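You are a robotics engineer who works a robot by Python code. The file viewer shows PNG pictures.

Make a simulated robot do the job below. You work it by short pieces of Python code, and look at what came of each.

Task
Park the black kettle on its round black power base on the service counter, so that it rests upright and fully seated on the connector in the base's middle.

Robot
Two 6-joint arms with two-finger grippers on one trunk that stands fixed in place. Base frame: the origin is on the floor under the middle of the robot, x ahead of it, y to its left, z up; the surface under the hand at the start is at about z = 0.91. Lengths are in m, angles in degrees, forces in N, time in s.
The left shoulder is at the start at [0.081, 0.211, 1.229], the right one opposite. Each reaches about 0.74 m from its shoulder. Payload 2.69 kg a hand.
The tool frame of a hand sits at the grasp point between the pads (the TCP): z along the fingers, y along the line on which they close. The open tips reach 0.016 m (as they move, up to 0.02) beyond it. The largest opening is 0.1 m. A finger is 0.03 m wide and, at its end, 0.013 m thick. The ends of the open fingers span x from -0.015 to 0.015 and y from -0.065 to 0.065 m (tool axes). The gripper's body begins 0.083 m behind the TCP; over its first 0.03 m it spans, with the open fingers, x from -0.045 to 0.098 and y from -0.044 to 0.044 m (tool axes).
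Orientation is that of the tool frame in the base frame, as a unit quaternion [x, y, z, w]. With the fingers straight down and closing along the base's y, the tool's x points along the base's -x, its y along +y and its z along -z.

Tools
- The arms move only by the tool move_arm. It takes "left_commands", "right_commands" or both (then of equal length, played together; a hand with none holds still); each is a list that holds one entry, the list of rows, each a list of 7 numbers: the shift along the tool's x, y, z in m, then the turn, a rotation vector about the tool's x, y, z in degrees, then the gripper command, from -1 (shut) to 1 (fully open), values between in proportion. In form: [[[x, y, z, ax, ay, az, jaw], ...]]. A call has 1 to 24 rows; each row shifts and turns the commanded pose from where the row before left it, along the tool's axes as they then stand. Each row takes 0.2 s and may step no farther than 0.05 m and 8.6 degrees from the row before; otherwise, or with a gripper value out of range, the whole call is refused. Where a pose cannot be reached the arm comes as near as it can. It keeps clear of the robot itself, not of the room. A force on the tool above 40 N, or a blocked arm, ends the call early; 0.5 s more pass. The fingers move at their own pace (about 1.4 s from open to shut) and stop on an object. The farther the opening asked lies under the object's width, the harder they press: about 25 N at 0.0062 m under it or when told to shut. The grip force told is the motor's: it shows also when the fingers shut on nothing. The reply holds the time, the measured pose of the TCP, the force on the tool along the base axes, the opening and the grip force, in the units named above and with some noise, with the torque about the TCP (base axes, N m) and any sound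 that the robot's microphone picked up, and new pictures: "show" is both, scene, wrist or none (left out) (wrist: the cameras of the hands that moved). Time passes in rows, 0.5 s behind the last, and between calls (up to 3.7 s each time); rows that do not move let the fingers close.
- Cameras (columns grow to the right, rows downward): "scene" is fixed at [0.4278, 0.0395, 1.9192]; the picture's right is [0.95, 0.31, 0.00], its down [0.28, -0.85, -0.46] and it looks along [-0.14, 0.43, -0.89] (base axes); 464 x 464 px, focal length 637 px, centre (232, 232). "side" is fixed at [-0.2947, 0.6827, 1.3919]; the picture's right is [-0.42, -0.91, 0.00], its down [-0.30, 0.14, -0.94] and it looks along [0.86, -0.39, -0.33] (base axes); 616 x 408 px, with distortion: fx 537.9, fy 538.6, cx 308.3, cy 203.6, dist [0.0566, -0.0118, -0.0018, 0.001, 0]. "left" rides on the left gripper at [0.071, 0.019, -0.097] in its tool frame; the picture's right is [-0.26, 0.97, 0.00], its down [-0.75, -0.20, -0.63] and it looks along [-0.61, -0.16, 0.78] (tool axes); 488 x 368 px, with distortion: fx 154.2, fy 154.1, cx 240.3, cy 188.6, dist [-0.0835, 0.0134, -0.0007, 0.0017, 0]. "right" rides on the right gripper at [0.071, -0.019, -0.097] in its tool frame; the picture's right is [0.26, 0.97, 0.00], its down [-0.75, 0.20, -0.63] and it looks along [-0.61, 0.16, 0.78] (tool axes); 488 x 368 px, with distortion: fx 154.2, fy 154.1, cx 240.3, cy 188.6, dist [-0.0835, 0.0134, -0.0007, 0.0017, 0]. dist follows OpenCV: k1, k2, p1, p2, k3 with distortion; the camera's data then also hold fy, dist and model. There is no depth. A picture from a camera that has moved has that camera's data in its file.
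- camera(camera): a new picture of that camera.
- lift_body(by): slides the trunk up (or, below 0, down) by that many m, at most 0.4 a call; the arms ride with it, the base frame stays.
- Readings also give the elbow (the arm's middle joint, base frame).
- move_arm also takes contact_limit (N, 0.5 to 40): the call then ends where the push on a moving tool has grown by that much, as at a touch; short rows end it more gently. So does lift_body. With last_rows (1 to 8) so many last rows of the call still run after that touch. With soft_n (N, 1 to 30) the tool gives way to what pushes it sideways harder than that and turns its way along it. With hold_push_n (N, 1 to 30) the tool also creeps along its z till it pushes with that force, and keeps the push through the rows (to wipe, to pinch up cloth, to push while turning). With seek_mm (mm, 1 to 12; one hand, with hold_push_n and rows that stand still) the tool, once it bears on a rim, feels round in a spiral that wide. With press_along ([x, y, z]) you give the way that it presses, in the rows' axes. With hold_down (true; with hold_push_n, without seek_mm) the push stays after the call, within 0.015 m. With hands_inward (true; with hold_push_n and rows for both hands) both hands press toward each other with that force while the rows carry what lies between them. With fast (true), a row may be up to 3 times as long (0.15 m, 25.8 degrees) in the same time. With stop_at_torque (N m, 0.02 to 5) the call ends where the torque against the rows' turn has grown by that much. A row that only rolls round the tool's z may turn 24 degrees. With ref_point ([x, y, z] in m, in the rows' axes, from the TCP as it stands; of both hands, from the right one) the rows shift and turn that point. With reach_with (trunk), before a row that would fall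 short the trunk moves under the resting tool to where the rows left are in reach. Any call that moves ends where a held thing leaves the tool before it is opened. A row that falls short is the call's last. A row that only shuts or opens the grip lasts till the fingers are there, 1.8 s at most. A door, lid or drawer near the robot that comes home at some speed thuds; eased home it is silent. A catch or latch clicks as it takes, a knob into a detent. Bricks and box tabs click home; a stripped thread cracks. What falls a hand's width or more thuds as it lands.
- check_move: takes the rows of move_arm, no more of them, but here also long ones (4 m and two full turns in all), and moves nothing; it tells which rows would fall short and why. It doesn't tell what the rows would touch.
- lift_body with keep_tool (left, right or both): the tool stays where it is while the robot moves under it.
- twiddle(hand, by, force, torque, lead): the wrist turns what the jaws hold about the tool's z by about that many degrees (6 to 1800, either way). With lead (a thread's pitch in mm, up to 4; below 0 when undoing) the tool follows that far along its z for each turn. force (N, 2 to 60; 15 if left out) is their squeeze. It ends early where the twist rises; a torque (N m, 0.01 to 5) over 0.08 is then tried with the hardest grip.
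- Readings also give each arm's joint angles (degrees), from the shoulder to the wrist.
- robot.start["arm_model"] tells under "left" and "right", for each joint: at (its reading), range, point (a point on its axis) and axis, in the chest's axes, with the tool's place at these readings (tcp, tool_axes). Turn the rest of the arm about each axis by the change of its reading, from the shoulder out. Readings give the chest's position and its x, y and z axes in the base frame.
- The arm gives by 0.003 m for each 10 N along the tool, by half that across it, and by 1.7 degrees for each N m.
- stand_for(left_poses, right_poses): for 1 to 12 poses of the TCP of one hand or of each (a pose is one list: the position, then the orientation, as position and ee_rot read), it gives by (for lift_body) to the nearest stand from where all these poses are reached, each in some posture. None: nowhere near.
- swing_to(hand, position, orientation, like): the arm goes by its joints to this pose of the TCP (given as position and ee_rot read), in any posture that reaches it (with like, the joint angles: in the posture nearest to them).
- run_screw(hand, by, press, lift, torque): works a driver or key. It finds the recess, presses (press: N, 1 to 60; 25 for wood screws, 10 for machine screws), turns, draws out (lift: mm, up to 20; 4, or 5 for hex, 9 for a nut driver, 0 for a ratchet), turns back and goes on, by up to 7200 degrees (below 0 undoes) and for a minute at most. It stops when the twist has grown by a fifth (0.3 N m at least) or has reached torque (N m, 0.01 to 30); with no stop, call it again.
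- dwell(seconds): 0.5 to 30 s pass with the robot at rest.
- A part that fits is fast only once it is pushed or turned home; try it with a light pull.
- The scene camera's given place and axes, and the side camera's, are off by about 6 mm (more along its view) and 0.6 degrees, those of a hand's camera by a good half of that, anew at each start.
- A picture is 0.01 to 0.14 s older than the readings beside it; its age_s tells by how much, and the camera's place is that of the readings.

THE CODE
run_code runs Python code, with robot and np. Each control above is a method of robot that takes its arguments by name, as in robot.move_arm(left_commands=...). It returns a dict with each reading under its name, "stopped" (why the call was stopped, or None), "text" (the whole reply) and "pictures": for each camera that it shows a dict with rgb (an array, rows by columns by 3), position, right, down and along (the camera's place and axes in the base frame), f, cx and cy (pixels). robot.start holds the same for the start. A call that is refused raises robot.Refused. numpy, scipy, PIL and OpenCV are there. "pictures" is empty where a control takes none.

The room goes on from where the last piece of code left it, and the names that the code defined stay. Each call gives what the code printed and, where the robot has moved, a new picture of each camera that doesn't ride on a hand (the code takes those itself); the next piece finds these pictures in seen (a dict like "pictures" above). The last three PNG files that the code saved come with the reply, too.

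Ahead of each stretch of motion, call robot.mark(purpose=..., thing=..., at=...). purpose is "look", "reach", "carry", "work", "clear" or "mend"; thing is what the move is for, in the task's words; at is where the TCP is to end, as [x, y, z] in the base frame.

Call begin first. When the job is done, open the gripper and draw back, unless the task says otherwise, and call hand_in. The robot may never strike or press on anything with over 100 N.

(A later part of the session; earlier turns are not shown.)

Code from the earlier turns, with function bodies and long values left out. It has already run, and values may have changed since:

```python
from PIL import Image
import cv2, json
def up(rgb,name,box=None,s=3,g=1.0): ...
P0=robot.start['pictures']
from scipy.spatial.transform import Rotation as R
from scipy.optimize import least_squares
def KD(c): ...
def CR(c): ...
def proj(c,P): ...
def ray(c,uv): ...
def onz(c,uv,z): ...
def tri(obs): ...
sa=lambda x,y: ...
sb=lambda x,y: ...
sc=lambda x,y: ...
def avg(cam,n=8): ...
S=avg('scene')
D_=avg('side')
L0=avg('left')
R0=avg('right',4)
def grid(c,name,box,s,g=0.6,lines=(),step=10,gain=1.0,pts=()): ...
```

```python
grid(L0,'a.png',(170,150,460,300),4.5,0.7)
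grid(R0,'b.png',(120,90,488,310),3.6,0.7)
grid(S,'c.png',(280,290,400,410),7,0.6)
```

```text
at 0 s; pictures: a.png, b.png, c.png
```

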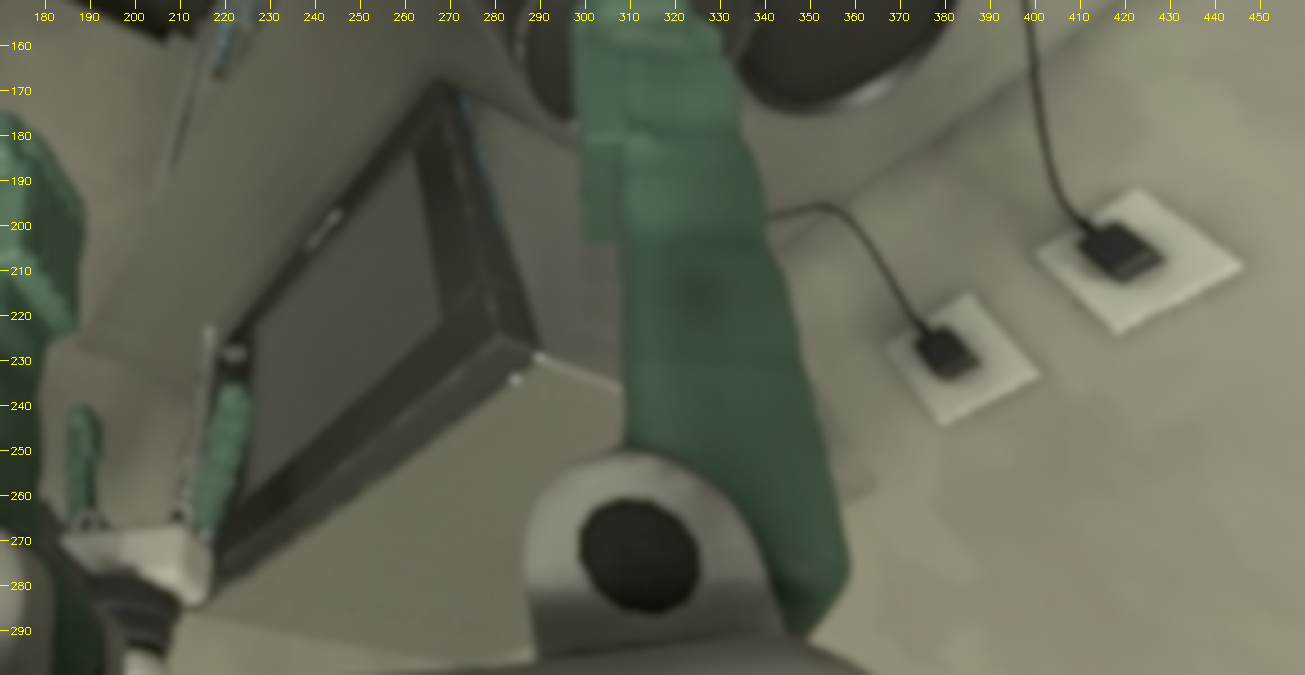

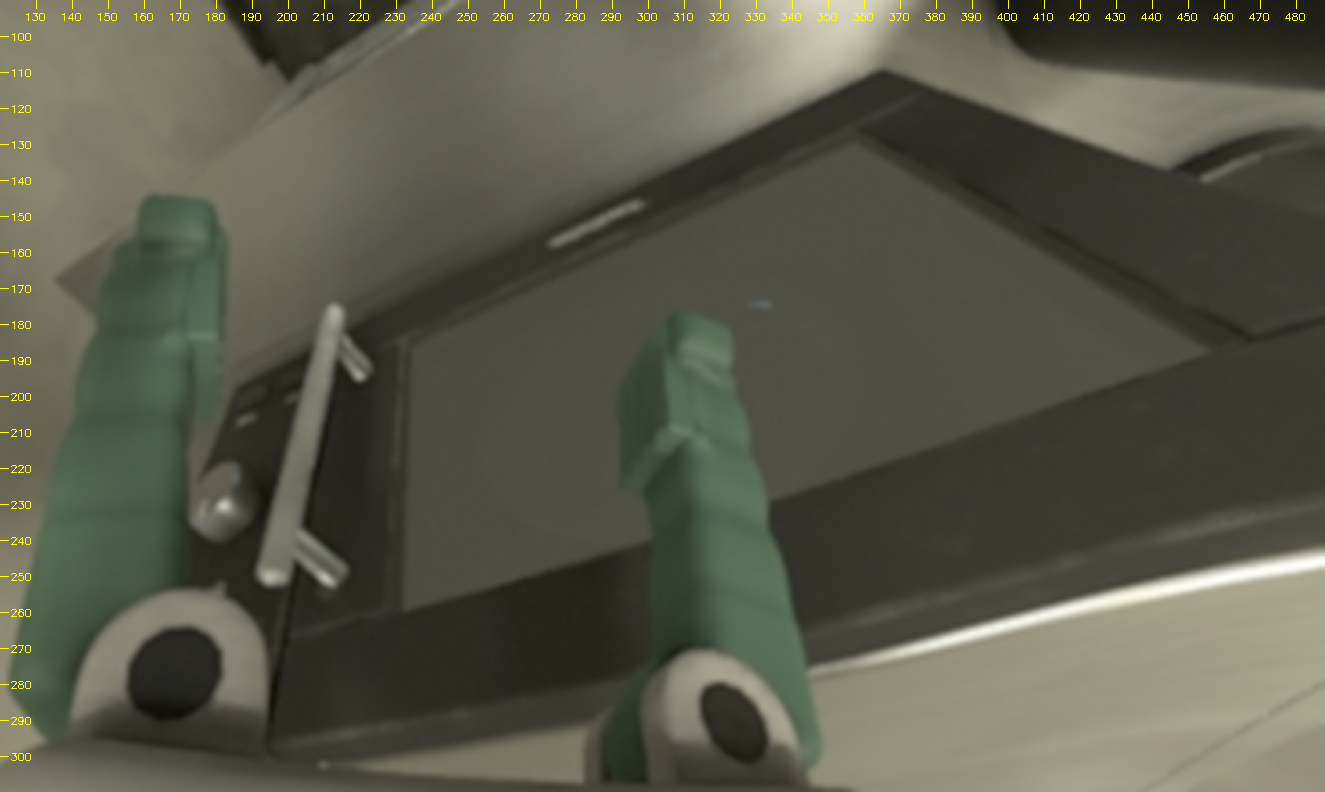

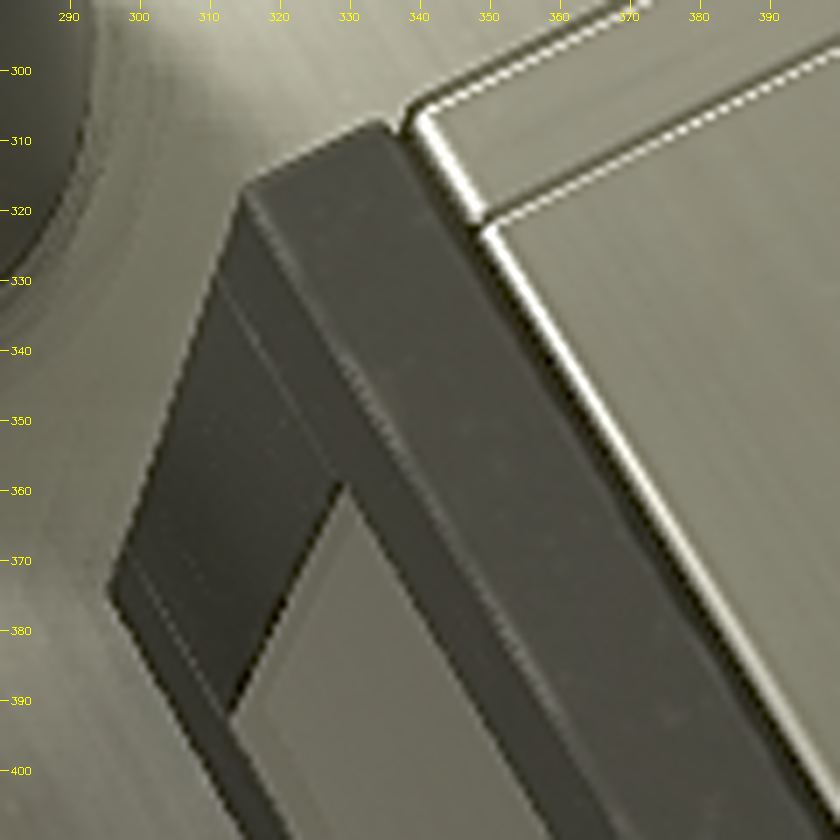

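```python
def px(box,s,pts): return np.array(pts,float).reshape(-1,2)/s+np.array(box[:2])
def adj(c,d):
    # d: shift (right,down,along) in m and turn in deg, camera axes
    M=CR(c); c2=dict(c); c2['position']=c['position']+d[:3]@M
    M2=R.from_rotvec(np.radians(d[3:])).as_matrix().T@M
    c2['right'],c2['down'],c2['along']=M2; return c2
TH=np.linspace(0,2*np.pi,181)
def circ(cx,cy,z,r): return np.c_[cx+r*np.cos(TH),cy+r*np.sin(TH),np.full(len(TH),z)]
def dcurve(c,P,uv):
    q=proj(c,P); a=q[:-1]; d=q[1:]-a; out=[]
    for p in uv:
        t=np.clip(((p-a)*d).sum(1)/(d*d).sum(1),0,1); e=p-(a+t[:,None]*d); n=(e*e).sum(1); i=n.argmin()
        out.append(np.sign(d[i,0]*e[i,1]-d[i,1]*e[i,0])*np.sqrt(n[i]))
    return np.array(out)
def dcyl(c,A,B,r,uv):
    d=ray(c,uv); u=(B-A)/np.linalg.norm(B-A); n=np.cross(d,u); n/=np.linalg.norm(n,axis=1)[:,None]
    return (np.abs(n@(A-c['position']))-r)*c['f']/np.linalg.norm((A+B)/2-c['position'])
cams={'S':S,'D':D_,'L0':L0,'R0':R0}
mount={'S':'S','D':'D','L0':'L','R0':'R'}
kS=lambda p:px((150,200),7,p); kD=lambda p:px((235,200),6,p); kL=lambda p:px((250,75),8,p)
bS=lambda p:px((300,135),8,p); bD=lambda p:px((45,290),8,p)
mD=lambda p:px((290,20),5,p); mL=lambda p:px((170,150),4.5,p); mR=lambda p:px((120,90),3.6,p); mS=lambda p:px((280,290),7,p)
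OB=[('S','top',kS([(385,380),(415,480),(478,568),(560,620),(680,643),(760,634),(820,612)]),.7),
('S','lid',kS([(430,215),(520,130),(600,93),(680,82),(780,98),(870,150),(935,222)]),.7),
('S','bulge',kS([(337,720),(350,790),(400,885),(480,962),(570,1003),(660,1018),(760,1005),(860,962),(940,885),(990,785),(1002,710)]),.7),
('S','bar',kS([(70,320),(87,440),(175,335),(176,420)]),.7),
('D','top',kD([(173,250),(200,292),(270,327),(380,345),(450,343),(640,297),(683,245)]),.7),
('D','lid',kD([(176,205),(205,172),(560,120),(630,148),(675,195)]),1.5),
('D','foot',kD([(240,1105),(320,1128),(420,1140),(520,1133),(600,1108),(635,1088)]),.7),
('D','bulge',kD([(111,965),(120,1000)]),1.0),
('D','bar',kD([(637,640),(640,800),(645,960),(750,640),(750,800),(748,980)]),.6),
('L0','bar',kL([(360,122),(430,162),(320,197),(385,232)]),.7),
('L0','bulge',kL([(280,268),(220,300),(165,365),(135,450),(138,520)]),.8),
('L0','top',kL([(277,660),(292,590),(347,525),(415,487),(612,483),(672,550)]),.8),
('S','brim',bS([(118,430),(165,300),(250,212),(400,152),(490,143),(620,160),(760,225),(870,335),(925,450),(936,530),(170,650),(290,778),(420,838),(540,856)]),.6),
('S','bin',bS([(290,258),(380,215),(480,202),(600,218),(720,275),(820,375),(868,480),(868,580),(810,705),(690,790),(540,820),(400,795),(260,715),(178,600),(160,480)]),.6),
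('S','bbot',bS([(125,630),(200,745),(320,838),(450,885),(570,896),(680,880)]),.7),
('D','brim',bD([(112,470),(150,365),(280,252),(450,168),(620,127),(800,115),(950,135),(1060,190),(1113,280),(1050,400),(900,532),(700,610),(480,642),(280,620),(150,555)]),.7),
('D','bin',bD([(183,460),(230,365),(350,278),(520,207),(740,172),(900,185),(1010,235),(1056,310)]),.6),
('D','bbot',bD([(300,722),(480,742),(680,718),(860,655),(1020,560),(1105,470)]),.9),
('L0','brim',kL([(1067,560),(1045,645),(970,728),(880,782),(790,802),(715,780),(675,725)]),.7),
('L0','bbot',kL([(715,560),(790,490),(860,455),(930,445),(1000,462)]),.7),
]
LM={'knob':[('S',kS((746,308))),('D',kD((403,88)))],
'door_tl':[('S',mS((247,190))),('D',mD((218,640))),('L0',mL((500,338)))],
'door_bl':[('S',mS((108,592))),('L0',mL((440,78))),('R0',mR((884,69)))],
'body_tl':[('S',mS((420,115))),('D',mD((127,631))),('L0',mL((538,357)))],
'win_tl':[('S',mS((345,487))),('D',mD((251,737))),('L0',mL((443,318))),('R0',mR((1212,349)))],
'win_bl':[('S',mS((230,718))),('L0',mL((413,148))),('R0',mR((856,141)))],
'win_tr':[('D',mD((441,577))),('R0',mR((403,611)))],
'logo':[('D',kD((747,292))),('L0',mL((323,229))),('R0',mR((597,224)))],
'ccorner':[('D',mD((802,977))),('R0',mR((54,279)))],
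'hbot':[('D',mD((528,965))),('L0',mL((209,328))),('R0',mR((335,311)))],
'lever':[('D',kD((152,1112))),('L0',kL((572,260)))],
'sockTR':[('D',np.array([[177/2.2,355/2.2]])),('L0',mL((943,425)))],
'sockTL':[('D',np.array([[102/2.2,378/2.2]])),('L0',mL((1040,374)))],
'sockBL':[('D',np.array([[118/2.2,481/2.2]])),('L0',mL((968,293)))],
}
for k,v in LM.items():
    p,e=tri([(cams[c],uv[0]) for c,uv in v]); print(k,p,np.round(e,1).tolist())
```

```text
knob [0.3377 0.4074 1.1362] [[-3.3, 3.2], [-4.3, -1.6]]
door_tl [0.4411 0.303  1.198 ] [[-3.2, 7.4], [-1.5, -2.5], [2.9, -0.8]]
door_bl [0.4432 0.3058 0.9285] [[-0.9, 5.1], [1.4, -0.2], [1.7, 0.1]]
body_tl [0.4655 0.3234 1.198 ] [[-3.7, 8.6], [-1.7, -2.6], [3.3, -0.6]]
win_tl [0.4755 0.2727 1.1529] [[-0.4, 8.1], [-1.7, -1.4], [2.3, -0.0], [5.5, -3.7]]
win_bl [0.4751 0.2739 0.9786] [[-0.2, 5.9], [2.1, 0.4], [2.0, -2.1]]
win_tr [0.6637 0.081  1.1538] [[-0.7, -1.6], [-0.3, -2.6]]
logo [0.5706 0.1699 0.9469] [[0.2, -1.3], [1.0, -0.1], [-1.4, -1.5]]
ccorner [ 0.736  -0.1928  0.9027] [[-0.5, -0.1], [-0.3, -0.3]]
hbot [0.6589 0.025  0.9707] [[0.9, -0.7], [1.4, 0.1], [-1.6, -1.6]]
lever [0.2729 0.492  0.9288] [[-0.4, -0.3], [-0.2, -0.1]]
sockTR [0.7536 0.6601 1.1386] [[-0.8, -1.5], [-0.6, -0.7]]
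sockTL [0.6925 0.7156 1.1408] [[-0.8, -1.5], [-0.7, -0.6]]
sockBL [0.6933 0.7167 1.0558] [[-0.7, -1.0], [-0.5, -0.4]]
at 0 s; pictures: none, as the robot has not moved
```

```python
G0=dict(kx=.322,ky=.41,yaw=182.,rt=.06,zt=1.105,rl=.058,zl=1.11,rb=.075,zb=.925,rf=.072,z0=.91,h1=.115,h2=.115,hr=.01,bx=.468,by=.647,bro=.087,bzr=.932,bri=.076,bzi=.926,brb=.087)
GP=dict(z0=(.91,.004))
def curves(g):
    u=np.array([np.cos(np.radians(g['yaw'])),np.sin(np.radians(g['yaw'])),0]); k=np.array([g['kx'],g['ky'],0])
    return dict(top=circ(g['kx'],g['ky'],g['zt'],g['rt']),lid=circ(g['kx'],g['ky'],g['zl'],g['rl']),bulge=circ(g['kx'],g['ky'],g['zb'],g['rb']),foot=circ(g['kx'],g['ky'],g['z0'],g['rf']),
      brim=circ(g['bx'],g['by'],g['bzr'],g['bro']),bin=circ(g['bx'],g['by'],g['bzi'],g['bri']),bbot=circ(g['bx'],g['by'],g['z0'],g['brb']),
      bar=(k+u*g['h1']+[0,0,1.06],k+u*g['h2']+[0,0,.98]))
SIG={'S':[.004,.004,.008,.4,.4,.4],'D':[.004,.004,.008,.4,.4,.4],'L':[.002,.002,.004,.25,.25,.25],'R':[.002,.002,.004,.25,.25,.25]}
def fit(G0,extra=None):
    gk=list(G0); lk=list(LM); mk=list(SIG)
    x0=np.r_[[G0[k] for k in gk],np.zeros(6*len(mk)),np.concatenate([tri([(cams[c],uv[0]) for c,uv in LM[k]])[0] for k in lk])]
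    def un(x):
        g=dict(zip(gk,x)); d={m:x[len(gk)+6*i:len(gk)+6*i+6] for i,m in enumerate(mk)}
        l=dict(zip(lk,x[len(gk)+6*len(mk):].reshape(-1,3))); return g,d,l
    def res(x,verbose=False):
        g,d,l=un(x); C={k:adj(c,d[mount[k]]) for k,c in cams.items()}; cv=curves(g); r=[]
        for c,n,uv,s in OB:
            e=dcyl(C[c],*cv['bar'],g['hr'],uv) if n=='bar' else dcurve(C[c],cv[n],uv)
            r.append(e/s)
            if verbose: print(c,n,np.round(e,1))
        for k in lk:
            for c,uv in LM[k]:
                e=proj(C[c],l[k])[0]-uv[0]; r.append(e/0.8)
                if verbose and abs(e).max()>1.2: print(k,c,np.round(e,1))
        for m in mk: r.append(d[m]/SIG[m])
        r.append([(g['z0']-.91)/.004,(g['brb']-g['bro'])/.001,(g['rf']-g['rb']+.002)/.003,(g['zb']-g['z0']-.012)/.008,(l['ccorner'][2]-g['z0'])/.001,(g['h1']-g['h2'])/.006,
                  (l['door_tl'][0]-l['door_bl'][0])/.001,(l['door_tl'][1]-l['door_bl'][1])/.001,(l['win_tl'][2]-l['win_tr'][2])/.001])
        if extra: r.append(extra(g,C,l))
        return np.concatenate([np.ravel(a) for a in r])
    s=least_squares(res,x0,x_scale='jac',loss='soft_l1',f_scale=1.5,max_nfev=40)
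    res(s.x,True); g,d,l=un(s.x); sd=np.sqrt(np.diag(np.linalg.pinv(s.jac.T@s.jac)))
    print({k:(round(float(g[k]),4),round(float(sd[i]),4)) for i,k in enumerate(gk)}); print(d); print(l)
    return g,d,l
G,DL,LMP=fit(G0)
C={k:adj(c,DL[mount[k]]) for k,c in cams.items()}
def model_lines(g):
    cv=curves(g); o=[(cv[k],(0,255,0)) for k in cv if k!='bar']; o.append((np.linspace(*cv['bar'],30),(255,0,0))); return o
grid(C['S'],'a.png',(140,130,430,360),4,0.5,model_lines(G))
grid(C['D'],'b.png',(40,195,380,408),4,0.7,model_lines(G),gain=2)
```

```text
S top [-0.2 -0.7  0.1  0.3  0.1  0.  -0.2]
S lid [ 0.1 -0.2  0.2  0.3  0.3 -0.3 -0.3]
S bulge [-0.2 -0.2 -0.2  0.1  0.1  0.2 -0.1  0.1 -0.1 -0.1  0.1]
S bar [-0.2 -0.4  0.  -0.8]
D top [-0.6 -0.2  0.2  0.1 -0.4 -0.5  0. ]
D lid [ 0.2 -1.6  0.4  0.   0.2]
D foot [ 0.4 -0.1  0.   0.3 -0.  -0.6]
D bulge [0.5 0.9]
D bar [ 0.5  0.3 -0.3  0.3  0.2 -0.1]
L0 bar [-0.2 -0.1  0.6 -0.7]
L0 bulge [-0.6 -0.2 -0.4 -0.1  0.4]
L0 top [0.6 1.8 1.5 0.5 0.  0.3]
S brim [-0.4 -0.2  0.1 -0.   0.1  0.4  0.4  0.2  0.3  0.3 -0.2  0.6  0.5  0.2]
S bin [-0.3  0.1  0.   0.1 -0.1 -0.2  0.  -0.4 -0.5 -0.7 -0.3  0.   0.7  0.7
 -0.1]
S bbot [ 0.  -0.3 -0.2 -0.2  0.2  0.8]
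D brim [-0.1 -0.3 -0.4  0.1 -0.1 -0.2  0.1 -0.   0.2 -2.  -0.1  0.1  0.  -0.3
  0.1]
D bin [ 0.3  0.6 -0.1 -0.1 -0.2  0.1  0.2  0.1]
D bbot [-0.2 -0.1  0.1 -0.1  0.4  1.3]
L0 brim [-0.3 -0.  -0.6 -0.7 -0.6 -0.7  0. ]
L0 bbot [-1.3 -0.9 -0.6 -0.6  0.2]
door_bl R0 [-0.7  1.3]
{'kx': (0.3319, 0.0023), 'ky': (0.3989, 0.0024), 'yaw': (182.0958, 0.4345), 'rt': (0.0598, 0.0006), 'zt': (1.1008, 0.0023), 'rl': (0.0576, 0.001), 'zl': (1.1113, 0.0028), 'rb': (0.0791, 0.0007), 'zb': (0.9139, 0.0039), 'rf': (0.0779, 0.0015), 'z0': (0.9107, 0.003), 'h1': (0.1228, 0.0012), 'h2': (0.1271, 0.0013), 'hr': (0.0111, 0.0003), 'bx': (0.4766, 0.003), 'by': (0.6426, 0.0036), 'bro': (0.0902, 0.0006), 'bzr': (0.9314, 0.003), 'bri': (0.079, 0.0006), 'bzi': (0.9243, 0.003), 'brb': (0.0901, 0.0009)}
{'S': array([ 0.0014,  0.0057,  0.0057, -0.5649, -0.1327,  0.164 ]), 'D': array([-0.0001, -0.0003, -0.0078,  0.2356, -0.0591,  0.0376]), 'L': array([ 0.0029,  0.0015, -0.0012,  0.0118,  0.0655, -0.2247]), 'R': array([-0.0009, -0.0024, -0.003 , -0.0634, -0.0382, -0.0983])}
{'knob': array([0.3441, 0.3991, 1.1338]), 'door_tl': array([0.4442, 0.2996, 1.1981]), 'door_bl': array([0.4437, 0.2995, 0.9299]), 'body_tl': array([0.4687, 0.3207, 1.1981]), 'win_tl': array([0.4764, 0.2691, 1.1544]), 'win_bl': array([0.4752, 0.2683, 0.9803]), 'win_tr': array([0.6655, 0.0803, 1.1554]), 'logo': array([0.5695, 0.1714, 0.9494]), 'ccorner': array([ 0.7298, -0.1896,  0.9107]), 'hbot': array([0.6576, 0.0273, 0.9748]), 'lever': array([0.2721, 0.4937, 0.9308]), 'sockTR': array([0.7491, 0.6629, 1.143 ]), 'sockTL': array([0.6892, 0.7186, 1.1448]), 'sockBL': array([0.6903, 0.7196, 1.06  ])}
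at 0 s; pictures: a.png, b.png
```

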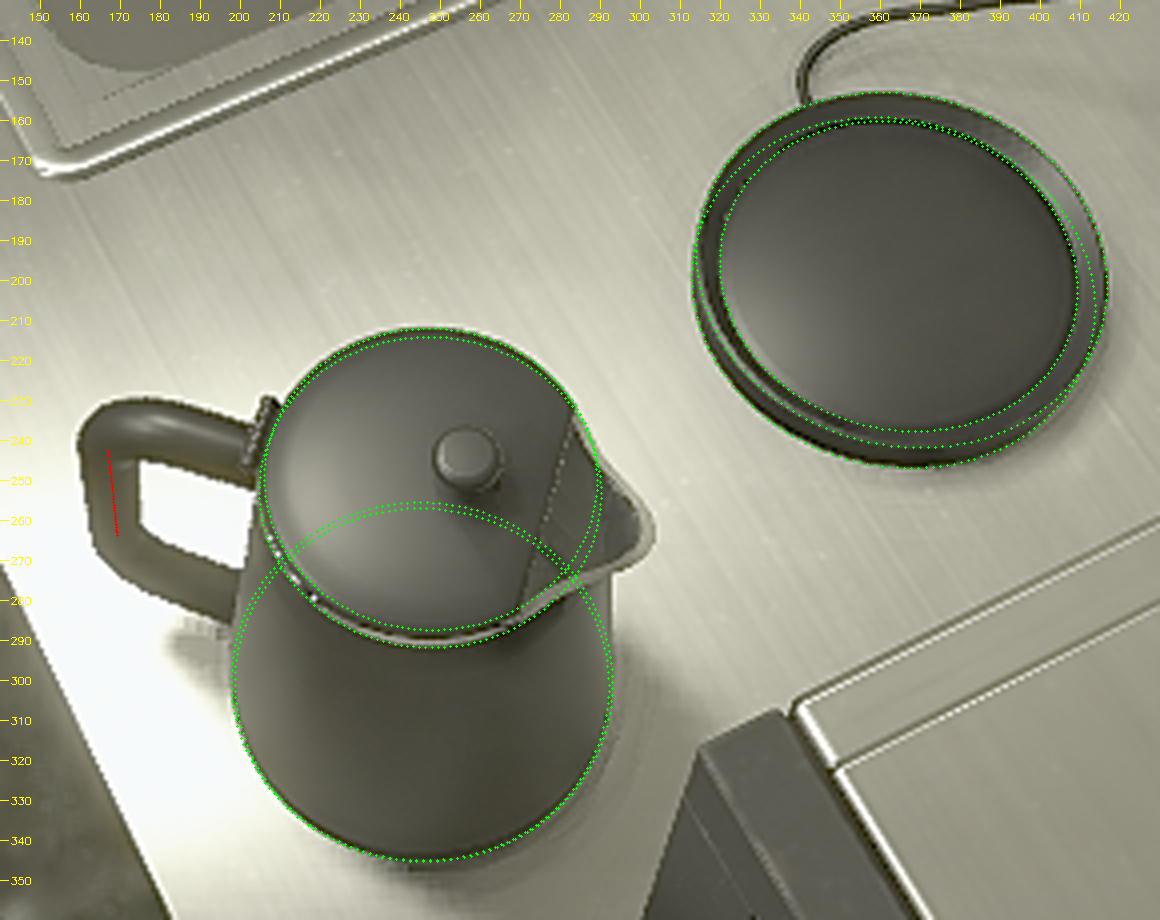

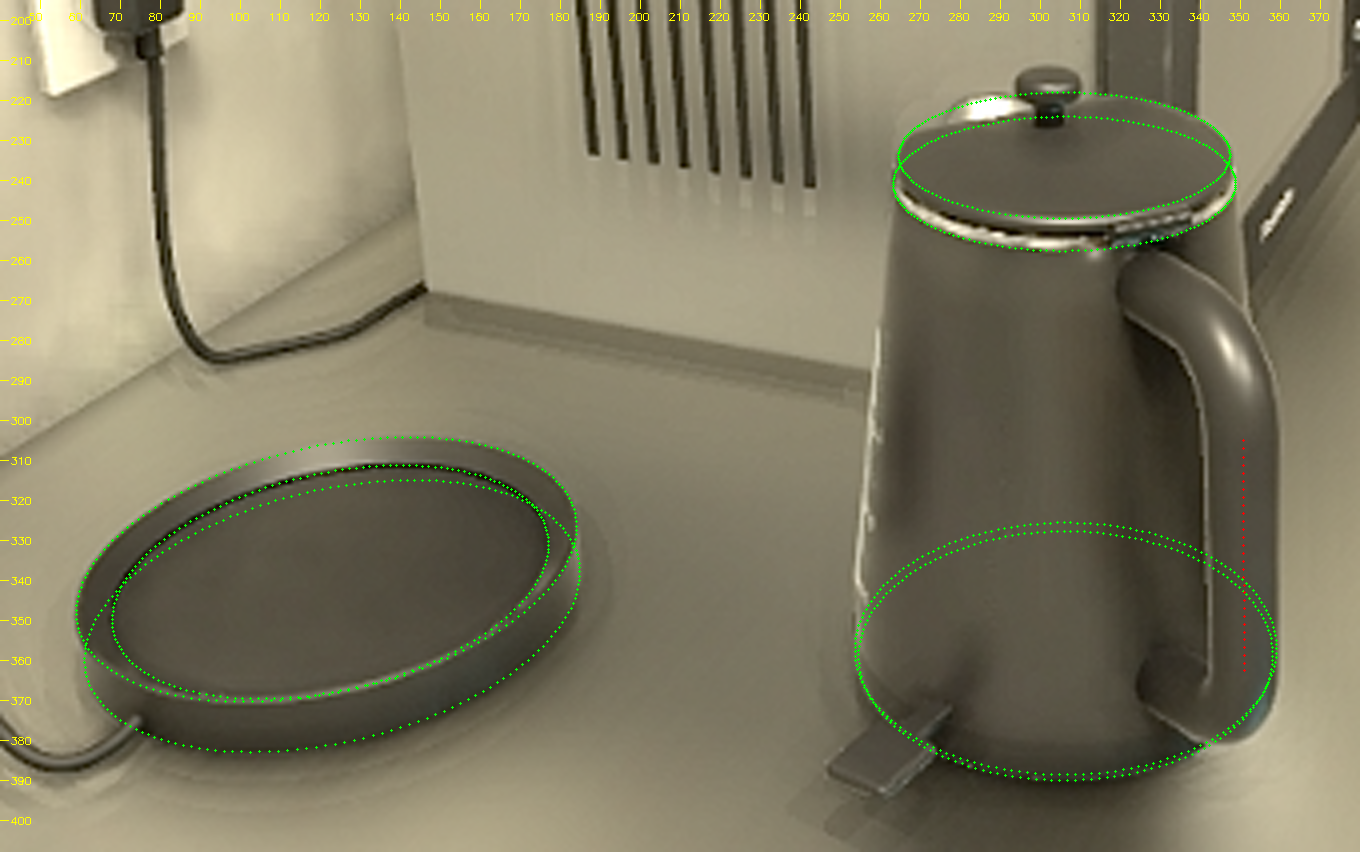

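```python
def onplane(c,uv,p0,n):
    d=ray(c,uv); t=((p0-c['position'])@n)/(d@n); return c['position']+d*t[:,None]
u=np.array([np.cos(np.radians(G['yaw'])),np.sin(np.radians(G['yaw'])),0]); n=np.cross([0,0,1],u); k=np.array([G['kx'],G['ky'],0])
for nm,c,uv in [('S',C['S'],kS([(360,305),(280,282),(200,262),(150,262),(122,290),(122,340),(130,420),(150,470),(200,503),(330,552)])),('D',C['D'],kD([(545,398),(620,437),(670,500),(690,600),(695,800),(695,960),(680,1025),(580,990)]))]:
    P=onplane(c,uv,k,n); print(nm,np.c_[(P-k)@u,P[:,2]].round(3).tolist())
AM=robot.start['arm_model']['left']
def fk(q,dz=0,full=False):
    T=np.eye(4); pts=[]
    for i in range(7):
        p=np.array(AM['point'][i]); pts.append((T@np.r_[p,1])[:3])
        a=np.array(AM['axis'][i])
        if not a.any(): continue
        Rm=R.from_rotvec(a/np.linalg.norm(a)*np.radians(q[i]-AM['at'][i])).as_matrix()
        A=np.eye(4);A[:3,:3]=Rm;A[:3,3]=p-Rm@p; T=T@A
    off=np.array([0,0,1.2255+dz])
    p=(T@np.r_[AM['tcp'],1])[:3]+off; Rt=T[:3,:3]@np.array(AM['tool_axes']).T
    return (p,Rt,np.array(pts)+off) if full else (p,Rt)
RG=np.array(AM['range']); IDX=[0,1,3,4,5,6]
def ik(p,Rt,q0,dz=0):
    def ex(x): q=np.zeros(7); q[IDX]=x; return q
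    def r(x):
        a,b=fk(ex(x),dz); return np.r_[(a-p)*1000,np.degrees(R.from_matrix(b@Rt.T).as_rotvec())*3]
    s=least_squares(r,np.clip(np.array(q0,float)[IDX],RG[IDX,0]+.1,RG[IDX,1]-.1),bounds=(RG[IDX,0],RG[IDX,1]),max_nfev=60)
    return ex(s.x),np.linalg.norm(s.fun)
def ori(az,pitch,flip=False):
    a,b=np.radians([az,pitch]); z=np.array([np.cos(a)*np.cos(b),np.sin(a)*np.cos(b),-np.sin(b)]); y=np.array([-np.sin(a),np.cos(a),0])
    if flip:y=-y
    return np.c_[np.cross(y,z),y,z]
rng=np.random.default_rng(0)
def allik(p,Rt,dz=0,n=10):
    out=[]
    for i in range(n):
        q,e=ik(p,Rt,rng.uniform(RG[:,0],RG[:,1]) if i else AM['at'],dz)
        if e<1 and not any(abs(q-o).max()<3 for o in out): out.append(q)
    return out
H=k+u*0.124+[0,0,1.04]; HB=H+[G['bx']-G['kx'],G['by']-G['ky'],0.014]
print(H,HB)
for az,pi in [(2,0),(2,30),(2,45),(45,30),(62,30),(62,45),(92,30),(92,45)]:
  for fl in (False,True):
    Rt=ori(az,pi,fl)
    print(az,pi,fl,'grasp',[q[IDX].round().astype(int).tolist() for q in allik(H,Rt,n=8)],'place',[q[IDX].round().astype(int).tolist() for q in allik(HB,Rt,n=8)])
```

```text
S [[0.068, 1.089], [0.085, 1.09], [0.102, 1.089], [0.114, 1.083], [0.122, 1.065], [0.124, 1.039], [0.127, 0.995], [0.124, 0.968], [0.113, 0.956], [0.082, 0.947]]
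D [[0.058, 1.085], [0.091, 1.09], [0.112, 1.085], [0.121, 1.066], [0.125, 1.021], [0.127, 0.983], [0.121, 0.964], [0.078, 0.945]]
[0.208  0.3944 1.04  ] [0.3527 0.6381 1.054 ]
2 0 False grasp [] place [[-34, 85, 60, -138, -51, -128]]
2 0 True grasp [] place [[-39, 76, 84, 56, 42, -157], [-34, 85, 60, -138, -51, 52]]
2 30 False grasp [] place []
2 30 True grasp [] place []
2 45 False grasp [] place []
2 45 True grasp [] place []
45 30 False grasp [] place []
45 30 True grasp [] place []
62 30 False grasp [] place [[-32, 115, 102, -146, 54, -66], [-39, 97, 113, 12, -64, 120]]
62 30 True grasp [] place [[-39, 97, 113, 12, -64, -60]]
62 45 False grasp [] place []
62 45 True grasp [] place []
92 30 False grasp [[0, -6, 144, -76, -110, 40]] place [[8, 79, 95, -162, 103, -93], [8, 56, 99, -4, -106, 85], [-62, 144, 106, 55, -58, 159]]
92 30 True grasp [[0, -6, 144, -76, -110, -140]] place [[-62, 144, 106, 55, -58, -21], [8, 56, 99, -5, -106, -95]]
92 45 False grasp [] place [[10, 85, 85, -141, 96, -96], [-53, 137, 103, 68, -50, 140], [-58, 142, 74, -81, 43, -77]]
92 45 True grasp [] place [[10, 85, 85, -141, 96, 84], [8, 68, 100, 24, -108, -88]]
at 0 s; pictures: none, as the robot has not moved
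```

```python
AX=np.array(AM['axis'])[IDX]; AX/=np.linalg.norm(AX,axis=1)[:,None]; PT=np.array(AM['point'])[IDX]; Q0=np.array(AM['at'])[IDX]; LO,HI=RG[IDX,0],RG[IDX,1]
TA=R.from_matrix(np.array(AM['tool_axes']).T).as_matrix(); TCP=np.array(AM['tcp'])
def bfk(Q):
    N=len(Q); Rm=np.tile(np.eye(3),(N,1,1)); t=np.zeros((N,3)); ax=[];pt=[]
    for i in range(6):
        ax.append(Rm@AX[i]); pt.append(Rm@PT[i]+t)
        Ri=R.from_rotvec(np.radians(Q[:,i]-Q0[i])[:,None]*AX[i]).as_matrix()
        t=t+np.einsum('nij,nj->ni',Rm,PT[i]-Ri@PT[i]); Rm=Rm@Ri
    return Rm@TCP+t,Rm@TA,np.stack(ax,1),np.stack(pt,1)
def bik(P,Rt,Q,it=40,clip=True):
    Q=Q.copy()
    for j in range(it):
        p,r,ax,pt=bfk(Q)
        e=np.c_[P-p,0.2*R.from_matrix(Rt@r.transpose(0,2,1)).as_rotvec()]
        J=np.concatenate([np.cross(ax,p[:,None]-pt),0.2*ax],2).transpose(0,2,1)
        lam=1e-5+0.05*(e*e).sum(1)
        dq=np.linalg.solve(J.transpose(0,2,1)@J+lam[:,None,None]*np.eye(6),(J.transpose(0,2,1)@e[:,:,None]))[:,:,0]
        dq*=np.minimum(1,0.5/np.abs(dq).max(1).clip(1e-9))[:,None]
        Q+=np.degrees(dq)
        if clip: Q=np.clip(Q,LO,HI)
    return Q,np.linalg.norm(e,axis=1)
Z0=1.2255
def sols(p,Rt,dz=0,n=48):
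    Q=rng.uniform(LO,HI,(n,6)); Q,e=bik(np.tile(p-[0,0,Z0+dz],(n,1)),np.tile(Rt,(n,1,1)),Q,30,clip=False)
    Q=(Q+180)%360-180; out=[]
    for q,ee in zip(Q,e):
        if ee<5e-4 and (q>=LO).all() and (q<=HI).all() and not any(abs(q-o).max()<3 for o in out): out.append(q)
    return out
def track(ps,Rs,q,dzs):
    qs=[]
    for p,Rt,dz in zip(ps,Rs,np.broadcast_to(dzs,len(ps))):
        q,e=bik((p-[0,0,Z0+dz])[None],Rt[None],q[None],8); q=q[0]
        if e[0]>1e-3: return None
        qs.append(q)
    return np.array(qs)
import time; t=time.time()
for dz in (0.15,0.05,-0.05,-0.15,-0.25):
  for az in (2,30,60,92,120):
    for pi in (0,20,40,60):
        s=sols(H,ori(az,pi),dz,32)
        if s: print(dz,az,pi,[(q.round().astype(int).tolist(),(bfk(q[None])[3][0,2]+[0,0,Z0+dz]).round(2).tolist()) for q in s])
print(time.time()-t)
```

```text
0.15 2 0 [([-52, 20, 100, 6, 41, 14], [-0.15, 0.28, 1.19]), ([-51, 41, 92, -153, -49, -165], [-0.13, 0.38, 1.24])]
0.15 2 20 [([-59, 27, 120, 12, 10, 12], [-0.18, 0.31, 1.24]), ([-61, 30, 125, 36, 7, -10], [-0.18, 0.32, 1.25]), ([-62, 42, 130, 85, 13, -49], [-0.17, 0.37, 1.28])]
0.15 2 40 [([-62, 50, 117, -63, -5, 108], [-0.15, 0.4, 1.3]), ([-61, 38, 131, 4, -17, 30], [-0.17, 0.35, 1.27]), ([-63, 77, 138, 148, 31, -82], [-0.06, 0.47, 1.37]), ([-63, 57, 115, -84, -8, 135], [-0.13, 0.42, 1.32])]
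0.15 2 60 [([-58, 56, 141, 16, -45, 38], [-0.12, 0.42, 1.3])]
0.15 30 0 [([-53, 2, 120, 46, 25, -35], [-0.15, 0.19, 1.18]), ([-51, 21, 99, -131, -43, 163], [-0.15, 0.29, 1.19])]
0.15 30 20 [([-57, 21, 113, -96, -22, 128], [-0.17, 0.28, 1.22]), ([-58, 32, 138, 131, 36, -95], [-0.17, 0.33, 1.24])]
0.15 30 40 [([-53, 10, 138, -14, -43, 36], [-0.15, 0.23, 1.19])]
0.15 30 60 [([-45, 83, 141, -159, 60, -92], [-0.01, 0.49, 1.36])]
0.15 60 0 [([-42, -2, 99, -114, -53, 131], [-0.11, 0.19, 1.14]), ([-45, -12, 126, 78, 41, -79], [-0.1, 0.14, 1.15])]
0.15 60 20 [([-47, 6, 141, 128, 58, -111], [-0.13, 0.22, 1.16]), ([-45, -10, 116, -81, -40, 93], [-0.11, 0.15, 1.15])]
0.15 60 40 [([-38, -11, 135, -41, -62, 49], [-0.08, 0.15, 1.13])]
0.15 60 60 [([-30, 65, 142, -155, 92, -83], [-0.01, 0.47, 1.27])]
0.15 92 0 [([-26, -14, 118, 79, 78, -93], [-0.02, 0.14, 1.11]), ([-23, -8, 90, -99, -85, 112], [-0.01, 0.17, 1.1])]
0.15 92 20 [([-24, -13, 108, -81, -79, 92], [-0.02, 0.14, 1.11]), ([-27, -7, 135, 108, 87, -112], [-0.03, 0.17, 1.11])]
0.15 92 40 [([-20, -10, 124, -58, -92, 73], [-0.0, 0.16, 1.1])]
0.05 30 0 [([-61, 28, 121, -110, -39, 143], [-0.18, 0.31, 1.15])]
0.05 30 20 [([-63, 17, 139, -54, -25, 79], [-0.19, 0.25, 1.14])]
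0.05 60 0 [([-49, -7, 124, -102, -43, 107], [-0.12, 0.16, 1.06])]
0.05 92 0 [([-24, -13, 114, -100, -80, 89], [-0.02, 0.14, 1.01]), ([-28, -23, 142, 80, 68, -115], [-0.02, 0.1, 1.02])]
0.05 92 20 [([-18, -17, 129, -82, -85, 66], [0.02, 0.13, 1.0])]
0.05 120 0 [([-6, -6, 127, 70, 110, -124], [0.07, 0.18, 0.99])]
-0.05 92 0 [([-14, -15, 134, -99, -78, 60], [0.03, 0.14, 0.9])]
-0.05 120 0 [([3, -8, 143, 60, 101, -147], [0.11, 0.17, 0.89])]
-0.05 120 60 [([-11, 127, 131, -79, 86, -22], [0.11, 0.44, 1.34])]
-0.25 92 60 [([44, 143, 139, 134, -106, 128], [-0.01, 0.39, 1.18])]
4.341468811035156
at 0 s; pictures: none, as the robot has not moved
```

```python
def hpos(kxy,yaw,z,rad=0.124): return np.array([kxy[0]+rad*np.cos(np.radians(yaw)),kxy[1]+rad*np.sin(np.radians(yaw)),z])
def plan(az,pi,fl,dyaw,zg=1.035):
    Rg=ori(az,pi,fl); Rp=ori(az+dyaw,pi,fl)
    g=hpos((G['kx'],G['ky']),G['yaw'],zg); p=hpos((G['bx'],G['by']),G['yaw']+dyaw,zg+.014)
    ps=[];Rs=[]
    for s in np.linspace(0.07,0,3): ps.append(g-s*Rg[:,2]);Rs.append(Rg)
    for s in np.linspace(0,1,7): ps.append(g+(p-g)*s+[0,0,0.045-0.014*s]);Rs.append(ori(az+dyaw*s,pi,fl))
    for s in np.linspace(0,0.1,3): ps.append(p-s*Rp[:,2]);Rs.append(Rp)
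    return np.array(ps),Rs
def manip(qs):
    p,r,ax,pt=bfk(qs); J=np.concatenate([np.cross(ax,p[:,None]-pt),0.2*ax],2); return np.linalg.svd(J,compute_uv=False)[:,-1].min()
out=[];t=time.time()
for dz in (0.15,0.1,0.0,-0.08,-0.15):
  for az in (55,70,85,100,115):
    for pi in (10,25,40,55):
      for fl in (True,):
        ps,Rs=plan(az,pi,fl,0)
        Q=rng.uniform(LO,HI,(32,6)); Q,e=bik(np.tile(ps[0]-[0,0,Z0+dz],(32,1)),np.tile(Rs[0],(32,1,1)),Q,30,clip=False); Q=(Q+180)%360-180
        ss=[]
        for q,ee in zip(Q,e):
            if ee<5e-4 and (q[:5]>=LO[:5]).all() and (q[:5]<=HI[:5]).all() and not any(abs(q-o).max()<3 for o in ss): ss.append(q)
        for q in ss:
            for dy in (-15,0,15):
                ps,Rs=plan(az,pi,fl,dy); qs=track(ps,Rs,q,dz)
                if qs is None: continue
                m=np.minimum(qs-LO,HI-qs)[:,:5].min()
                out.append((dz,az,pi,dy,round(m),round(manip(qs),3),qs[0].round().astype(int).tolist(),qs[2].round().astype(int).tolist(),qs[10].round().astype(int).tolist()))
print(time.time()-t)
for o in out:
    if o[4]>=3: print(o)
```

```text
6.4701454639434814
(0.15, 55, 10, -15, 6, np.float64(0.028), [-60, -14, 112, -126, -35, -42], [-47, -1, 106, -103, -41, -59], [-17, 55, 57, -104, -22, -7])
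(0.15, 55, 10, 0, 6, np.float64(0.045), [-60, -14, 112, -126, -35, -42], [-47, -1, 106, -103, -41, -59], [-15, 41, 72, -63, -39, -58])
(0.15, 55, 10, 15, 6, np.float64(0.049), [-60, -14, 112, -126, -35, -42], [-47, -1, 106, -103, -41, -59], [-7, 31, 76, -57, -59, -74])
at 0 s; pictures: none, as the robot has not moved
```

```python
def track2(ps,Rs,q,dzs):
    qs=[]
    for p,Rt,dz in zip(ps,Rs,np.broadcast_to(dzs,len(ps))):
        q2,e=bik((p-[0,0,Z0+dz])[None],Rt[None],q[None],10,clip=False)
        if e[0]>1e-3 or abs(q2[0]-q).max()>60: return None
        q=q2[0]; qs.append(q)
    return np.array(qs)
def plan(az,pi,fl,dyaw,zg=1.035,back=0.05):
    Rg=ori(az,pi,fl); Rp=ori(az+dyaw,pi,fl)
    g=hpos((G['kx'],G['ky']),G['yaw'],zg); p=hpos((G['bx'],G['by']),G['yaw']+dyaw,zg+.014)
    ps=[g];Rs=[Rg]
    for s in np.linspace(0,1,9): ps.append(g+(p-g)*s+[0,0,0.045-0.014*s]);Rs.append(ori(az+dyaw*s,pi,fl))
    for s in np.linspace(0,0.08,3): ps.append(p-s*Rp[:,2]);Rs.append(Rp)
    return np.array(ps),Rs,np.array([g-s*ori(az,0)[:,2] for s in (back/2,back)]),[Rg]*2
out=[];t=time.time()
for dz in (0.15,0.08,-0.05,-0.15):
  for az in (2,25,45,60,75,90,110):
    for pi in (0,15,30,45,60):
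        ps,Rs,pa,Ra=plan(az,pi,True,0)
        Q=rng.uniform(LO,HI,(32,6)); Q,e=bik(np.tile(ps[0]-[0,0,Z0+dz],(32,1)),np.tile(Rs[0],(32,1,1)),Q,30,clip=False); Q=(Q+180)%360-180
        ss=[]
        for q,ee in zip(Q,e):
            if ee<5e-4 and (q[:5]>=LO[:5]).all() and (q[:5]<=HI[:5]).all() and not any(abs(q-o).max()<3 for o in ss): ss.append(q)
        for q in ss:
            qa=track2(pa,Ra,q,dz)
            if qa is None: continue
            best=None
            for dy in (0,15,-15,30):
                ps,Rs,_,_=plan(az,pi,True,dy); qs=track2(ps,Rs,q,dz)
                if qs is None: continue
                al=np.r_[qa,qs]; m=np.minimum(al-LO,HI-al)[:,:5].min()
                o=(dz,az,pi,dy,round(m),float(round(manip(al),3)),qa[-1].round().astype(int).tolist(),qs[0].round().astype(int).tolist(),qs[10].round().astype(int).tolist())
                if best is None or o[4]>best[4]+1: best=o
            if best and best[4]>=0: print(best)
print(time.time()-t)
```

```text
(0.15, 2, 0, 15, 8, 0.052, [-56, 39, 88, -156, -57, 17], [-50, 40, 91, -154, -49, 15], [-18, 55, 55, -147, -40, 31])
(0.15, 2, 0, 15, 9, 0.022, [-56, 19, 95, 4, 51, -165], [-51, 19, 99, 5, 42, -165], [-21, 44, 76, 48, 29, -178])
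(0.15, 2, 15, 15, 3, 0.035, [-63, 47, 100, -148, -39, 12], [-57, 49, 102, -143, -31, 9], [-25, 65, 68, -145, -20, 37])
(0.15, 25, 0, 0, 8, 0.048, [-58, 21, 97, -143, -48, -5], [-51, 24, 96, -136, -43, -10], [-16, 55, 51, -139, -38, 26])
(0.15, 25, 0, 0, 8, 0.015, [-58, -2, 110, 15, 35, 174], [-52, 4, 115, 33, 27, 159], [-20, 47, 77, 69, 28, 165])
(0.15, 25, 15, 0, 2, 0.03, [-64, 24, 109, -129, -30, -17], [-56, 27, 108, -116, -26, -28], [-23, 63, 64, -135, -18, 28])
(0.15, 45, 0, 0, 11, 0.044, [-55, 2, 100, -134, -47, -26], [-48, 9, 98, -122, -46, -34], [-16, 45, 59, -99, -37, -19])
(0.15, 45, 0, 0, 3, 0.03, [-56, -20, 118, 31, 29, 147], [-50, -5, 124, 69, 30, 117], [-18, 49, 88, 118, 42, 118])
(0.15, 45, 15, 0, 6, 0.03, [-60, -1, 112, -116, -29, -44], [-51, 5, 110, -98, -31, -59], [-20, 48, 73, -63, -27, -52])
(0.15, 45, 30, 0, 4, 0.01, [-60, -19, 127, -51, -18, -126], [-50, -5, 126, -47, -32, -121], [-21, 52, 88, -14, -34, -96])
(0.15, 60, 0, 0, 13, 0.052, [-49, -10, 99, -127, -53, -41], [-42, -1, 97, -114, -54, -48], [-10, 38, 61, -80, -47, -45])
(0.15, 60, 15, 0, 6, 0.045, [-54, -17, 111, -111, -36, -60], [-45, -7, 110, -93, -42, -73], [-13, 40, 77, -47, -45, -73])
(0.15, 75, 0, 0, 6, 0.061, [-39, -17, 94, -119, -65, -54], [-34, -7, 94, -107, -67, -59], [-1, 32, 57, -71, -60, -57])
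(0.15, 90, 0, 0, 6, 0.057, [-26, -17, 87, -109, -84, -63], [-24, -8, 89, -100, -83, -66], [9, 29, 46, -66, -72, -60])
(0.15, 110, 0, -15, 6, 0.052, [-9, -16, 104, 73, 103, 85], [-13, -7, 109, 82, 104, 83], [15, 39, 58, 127, 80, 101])
(0.15, 110, 0, -15, 5, 0.036, [-7, -11, 75, -94, -110, -68], [-10, -5, 79, -88, -107, -69], [19, 32, 28, -66, -70, -53])
(0.15, 110, 15, -15, 8, 0.061, [-9, -15, 90, -86, -104, -77], [-12, -7, 94, -79, -104, -79], [13, 35, 50, -43, -72, -73])
(0.15, 110, 30, -15, 0, 0.075, [-9, -16, 103, -75, -104, -87], [-12, -6, 107, -66, -106, -88], [11, 40, 63, -21, -77, -85])
(0.08, 45, 0, 0, 3, 0.045, [-63, 1, 118, -127, -39, -35], [-54, 9, 116, -111, -40, -48], [-23, 53, 77, -76, -38, -38])
(0.08, 60, 0, 0, 7, 0.056, [-57, -16, 117, -125, -42, -49], [-47, -5, 115, -107, -47, -63], [-15, 44, 81, -61, -52, -63])
(0.08, 110, 0, -15, 8, 0.066, [-8, -13, 93, -102, -107, -85], [-11, -5, 97, -94, -106, -87], [11, 37, 55, -56, -78, -72])
(0.08, 110, 15, -15, 1, 0.079, [-7, -17, 105, -93, -105, -94], [-9, -7, 109, -84, -107, -96], [10, 41, 69, -35, -83, -85])
38.23942852020264
at 0 s; pictures: none, as the robot has not moved
```

```python
def pose(p,Rt): return [float(v) for v in p]+[float(v) for v in R.from_matrix(Rt).as_quat()]
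for az in (2,45,60,70,80,90):
  for pi in (0,10,20):
    ps,Rs,pa,Ra=plan(az,pi,True,0,zg=1.04,back=0.055)
    r=robot.stand_for(left_poses=[pose(pa[-1],Ra[-1]),pose(ps[0],Rs[0]),pose(ps[1],Rs[1]),pose(ps[10],Rs[10]),pose(ps[12],Rs[12])])
    print(az,pi,r['text'])
```

```text
2 0 by: 0.1
2 10 by: None
2 20 by: None
45 0 by: 0.1
45 10 by: 0.1
45 20 by: None
60 0 by: None
60 10 by: None
60 20 by: None
70 0 by: None
70 10 by: None
70 20 by: None
80 0 by: None
80 10 by: None
80 20 by: None
90 0 by: -0.4
90 10 by: None
90 20 by: None
at 0 s; pictures: scene, side
```

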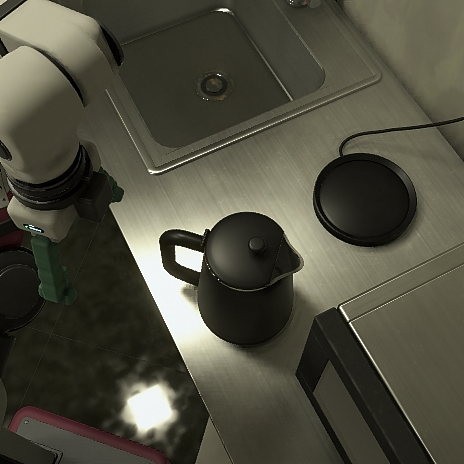

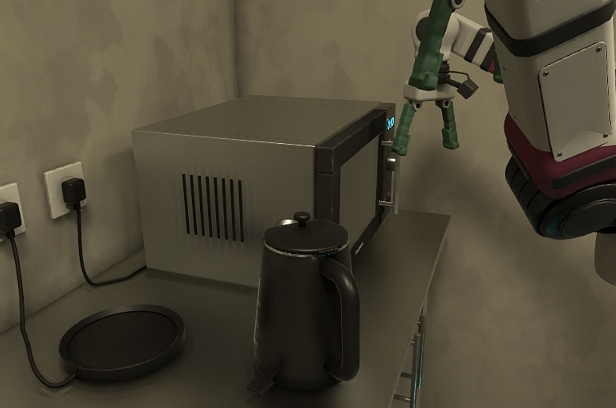

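```python
for az in (30,45,50,55,60,70,90):
  for pi in (0,10):
    ps,Rs,pa,Ra=plan(az,pi,True,0,zg=1.04,back=0.05)
    o=[robot.stand_for(left_poses=[pose(p,r)])['text'] for p,r in [(pa[-1],Ra[-1]),(pa[0],Ra[0]),(ps[0],Rs[0]),(ps[1],Rs[1]),(ps[10],Rs[10])]]
    print(az,pi,o)
def rows_to(p0,R0_,p1,R1,jaw=1,n=1):
    out=[]; rv=R.from_matrix(R0_.T@R1).as_rotvec(); Rc=R0_
    for i in range(n):
        out.append([float(v) for v in np.r_[Rc.T@(p1-p0)/n,np.degrees(rv)/n,jaw]]); Rc=Rc@R.from_rotvec(rv/n).as_matrix()
    return out
ps,Rs,pa,Ra=plan(45,0,True,0,zg=1.04,back=0.05)
p0=np.array(robot.start['left_position']);R0m=R.from_quat(robot.start['left_ee_rot']).as_matrix()
print(robot.check_move(left_commands=[rows_to(p0,R0m,pa[-1],Ra[-1],n=4)])['text'])
```

```text
30 0 ['by: None', 'by: 0.1', 'by: 0.0', 'by: 0.1', 'by: 0.0']
30 10 ['by: -0.4', 'by: 0.1', 'by: 0.1', 'by: 0.1', 'by: 0.0']
45 0 ['by: 0.1', 'by: 0.0', 'by: 0.0', 'by: 0.1', 'by: 0.0']
45 10 ['by: 0.1', 'by: 0.1', 'by: 0.1', 'by: 0.1', 'by: 0.0']
50 0 ['by: 0.1', 'by: 0.1', 'by: 0.0', 'by: 0.1', 'by: 0.0']
50 10 ['by: None', 'by: 0.1', 'by: 0.1', 'by: 0.1', 'by: 0.0']
55 0 ['by: -0.7', 'by: 0.1', 'by: 0.1', 'by: 0.1', 'by: 0.0']
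55 10 ['by: None', 'by: None', 'by: 0.1', 'by: -0.3', 'by: 0.0']
60 0 ['by: None', 'by: -0.7', 'by: 0.1', 'by: -0.6', 'by: 0.0']
60 10 ['by: None', 'by: None', 'by: None', 'by: None', 'by: 0.0']
70 0 ['by: -0.6', 'by: -0.6', 'by: -0.6', 'by: -0.6', 'by: 0.0']
70 10 ['by: None', 'by: None', 'by: None', 'by: -0.6', 'by: 0.0']
90 0 ['by: -0.3', 'by: -0.3', 'by: -0.4', 'by: -0.3', 'by: 0.0']
90 10 ['by: -0.3', 'by: -0.5', 'by: -0.6', 'by: -0.5', 'by: 0.0']
left hand would fall short: row 1, 2, 3, 4 (row 1: joint 2 at its end (1 is at the shoulder); short by 0.061 m and 30.0 degrees; the last pose is in reach with the trunk moved by 0.05 m; with reach_with the robot looks for a place from which the rows are in reach)
at 0 s; pictures: scene, side
```

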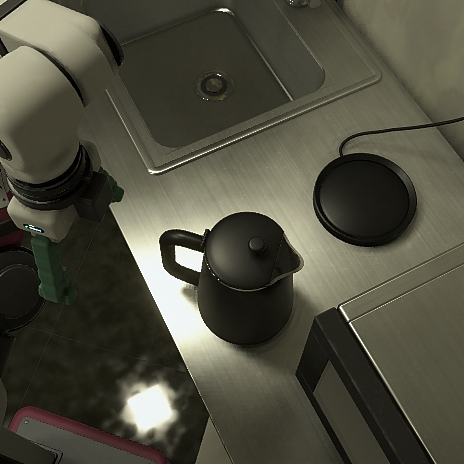

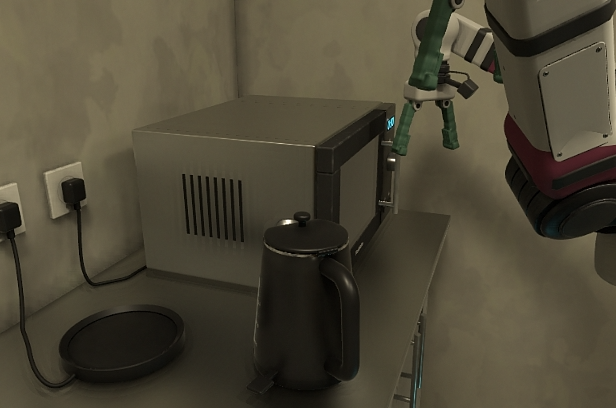

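```python
grid(R0,'a.png',(275,165,360,310),8,0.8,gain=1.7)
grid(L0,'b.png',(130,165,215,310),8,0.8,gain=1.7)
grid(D_,'c.png',(385,0,475,165),7,0.8,gain=1.7)
```

```text
at 0 s; pictures: a.png, b.png, c.png
```

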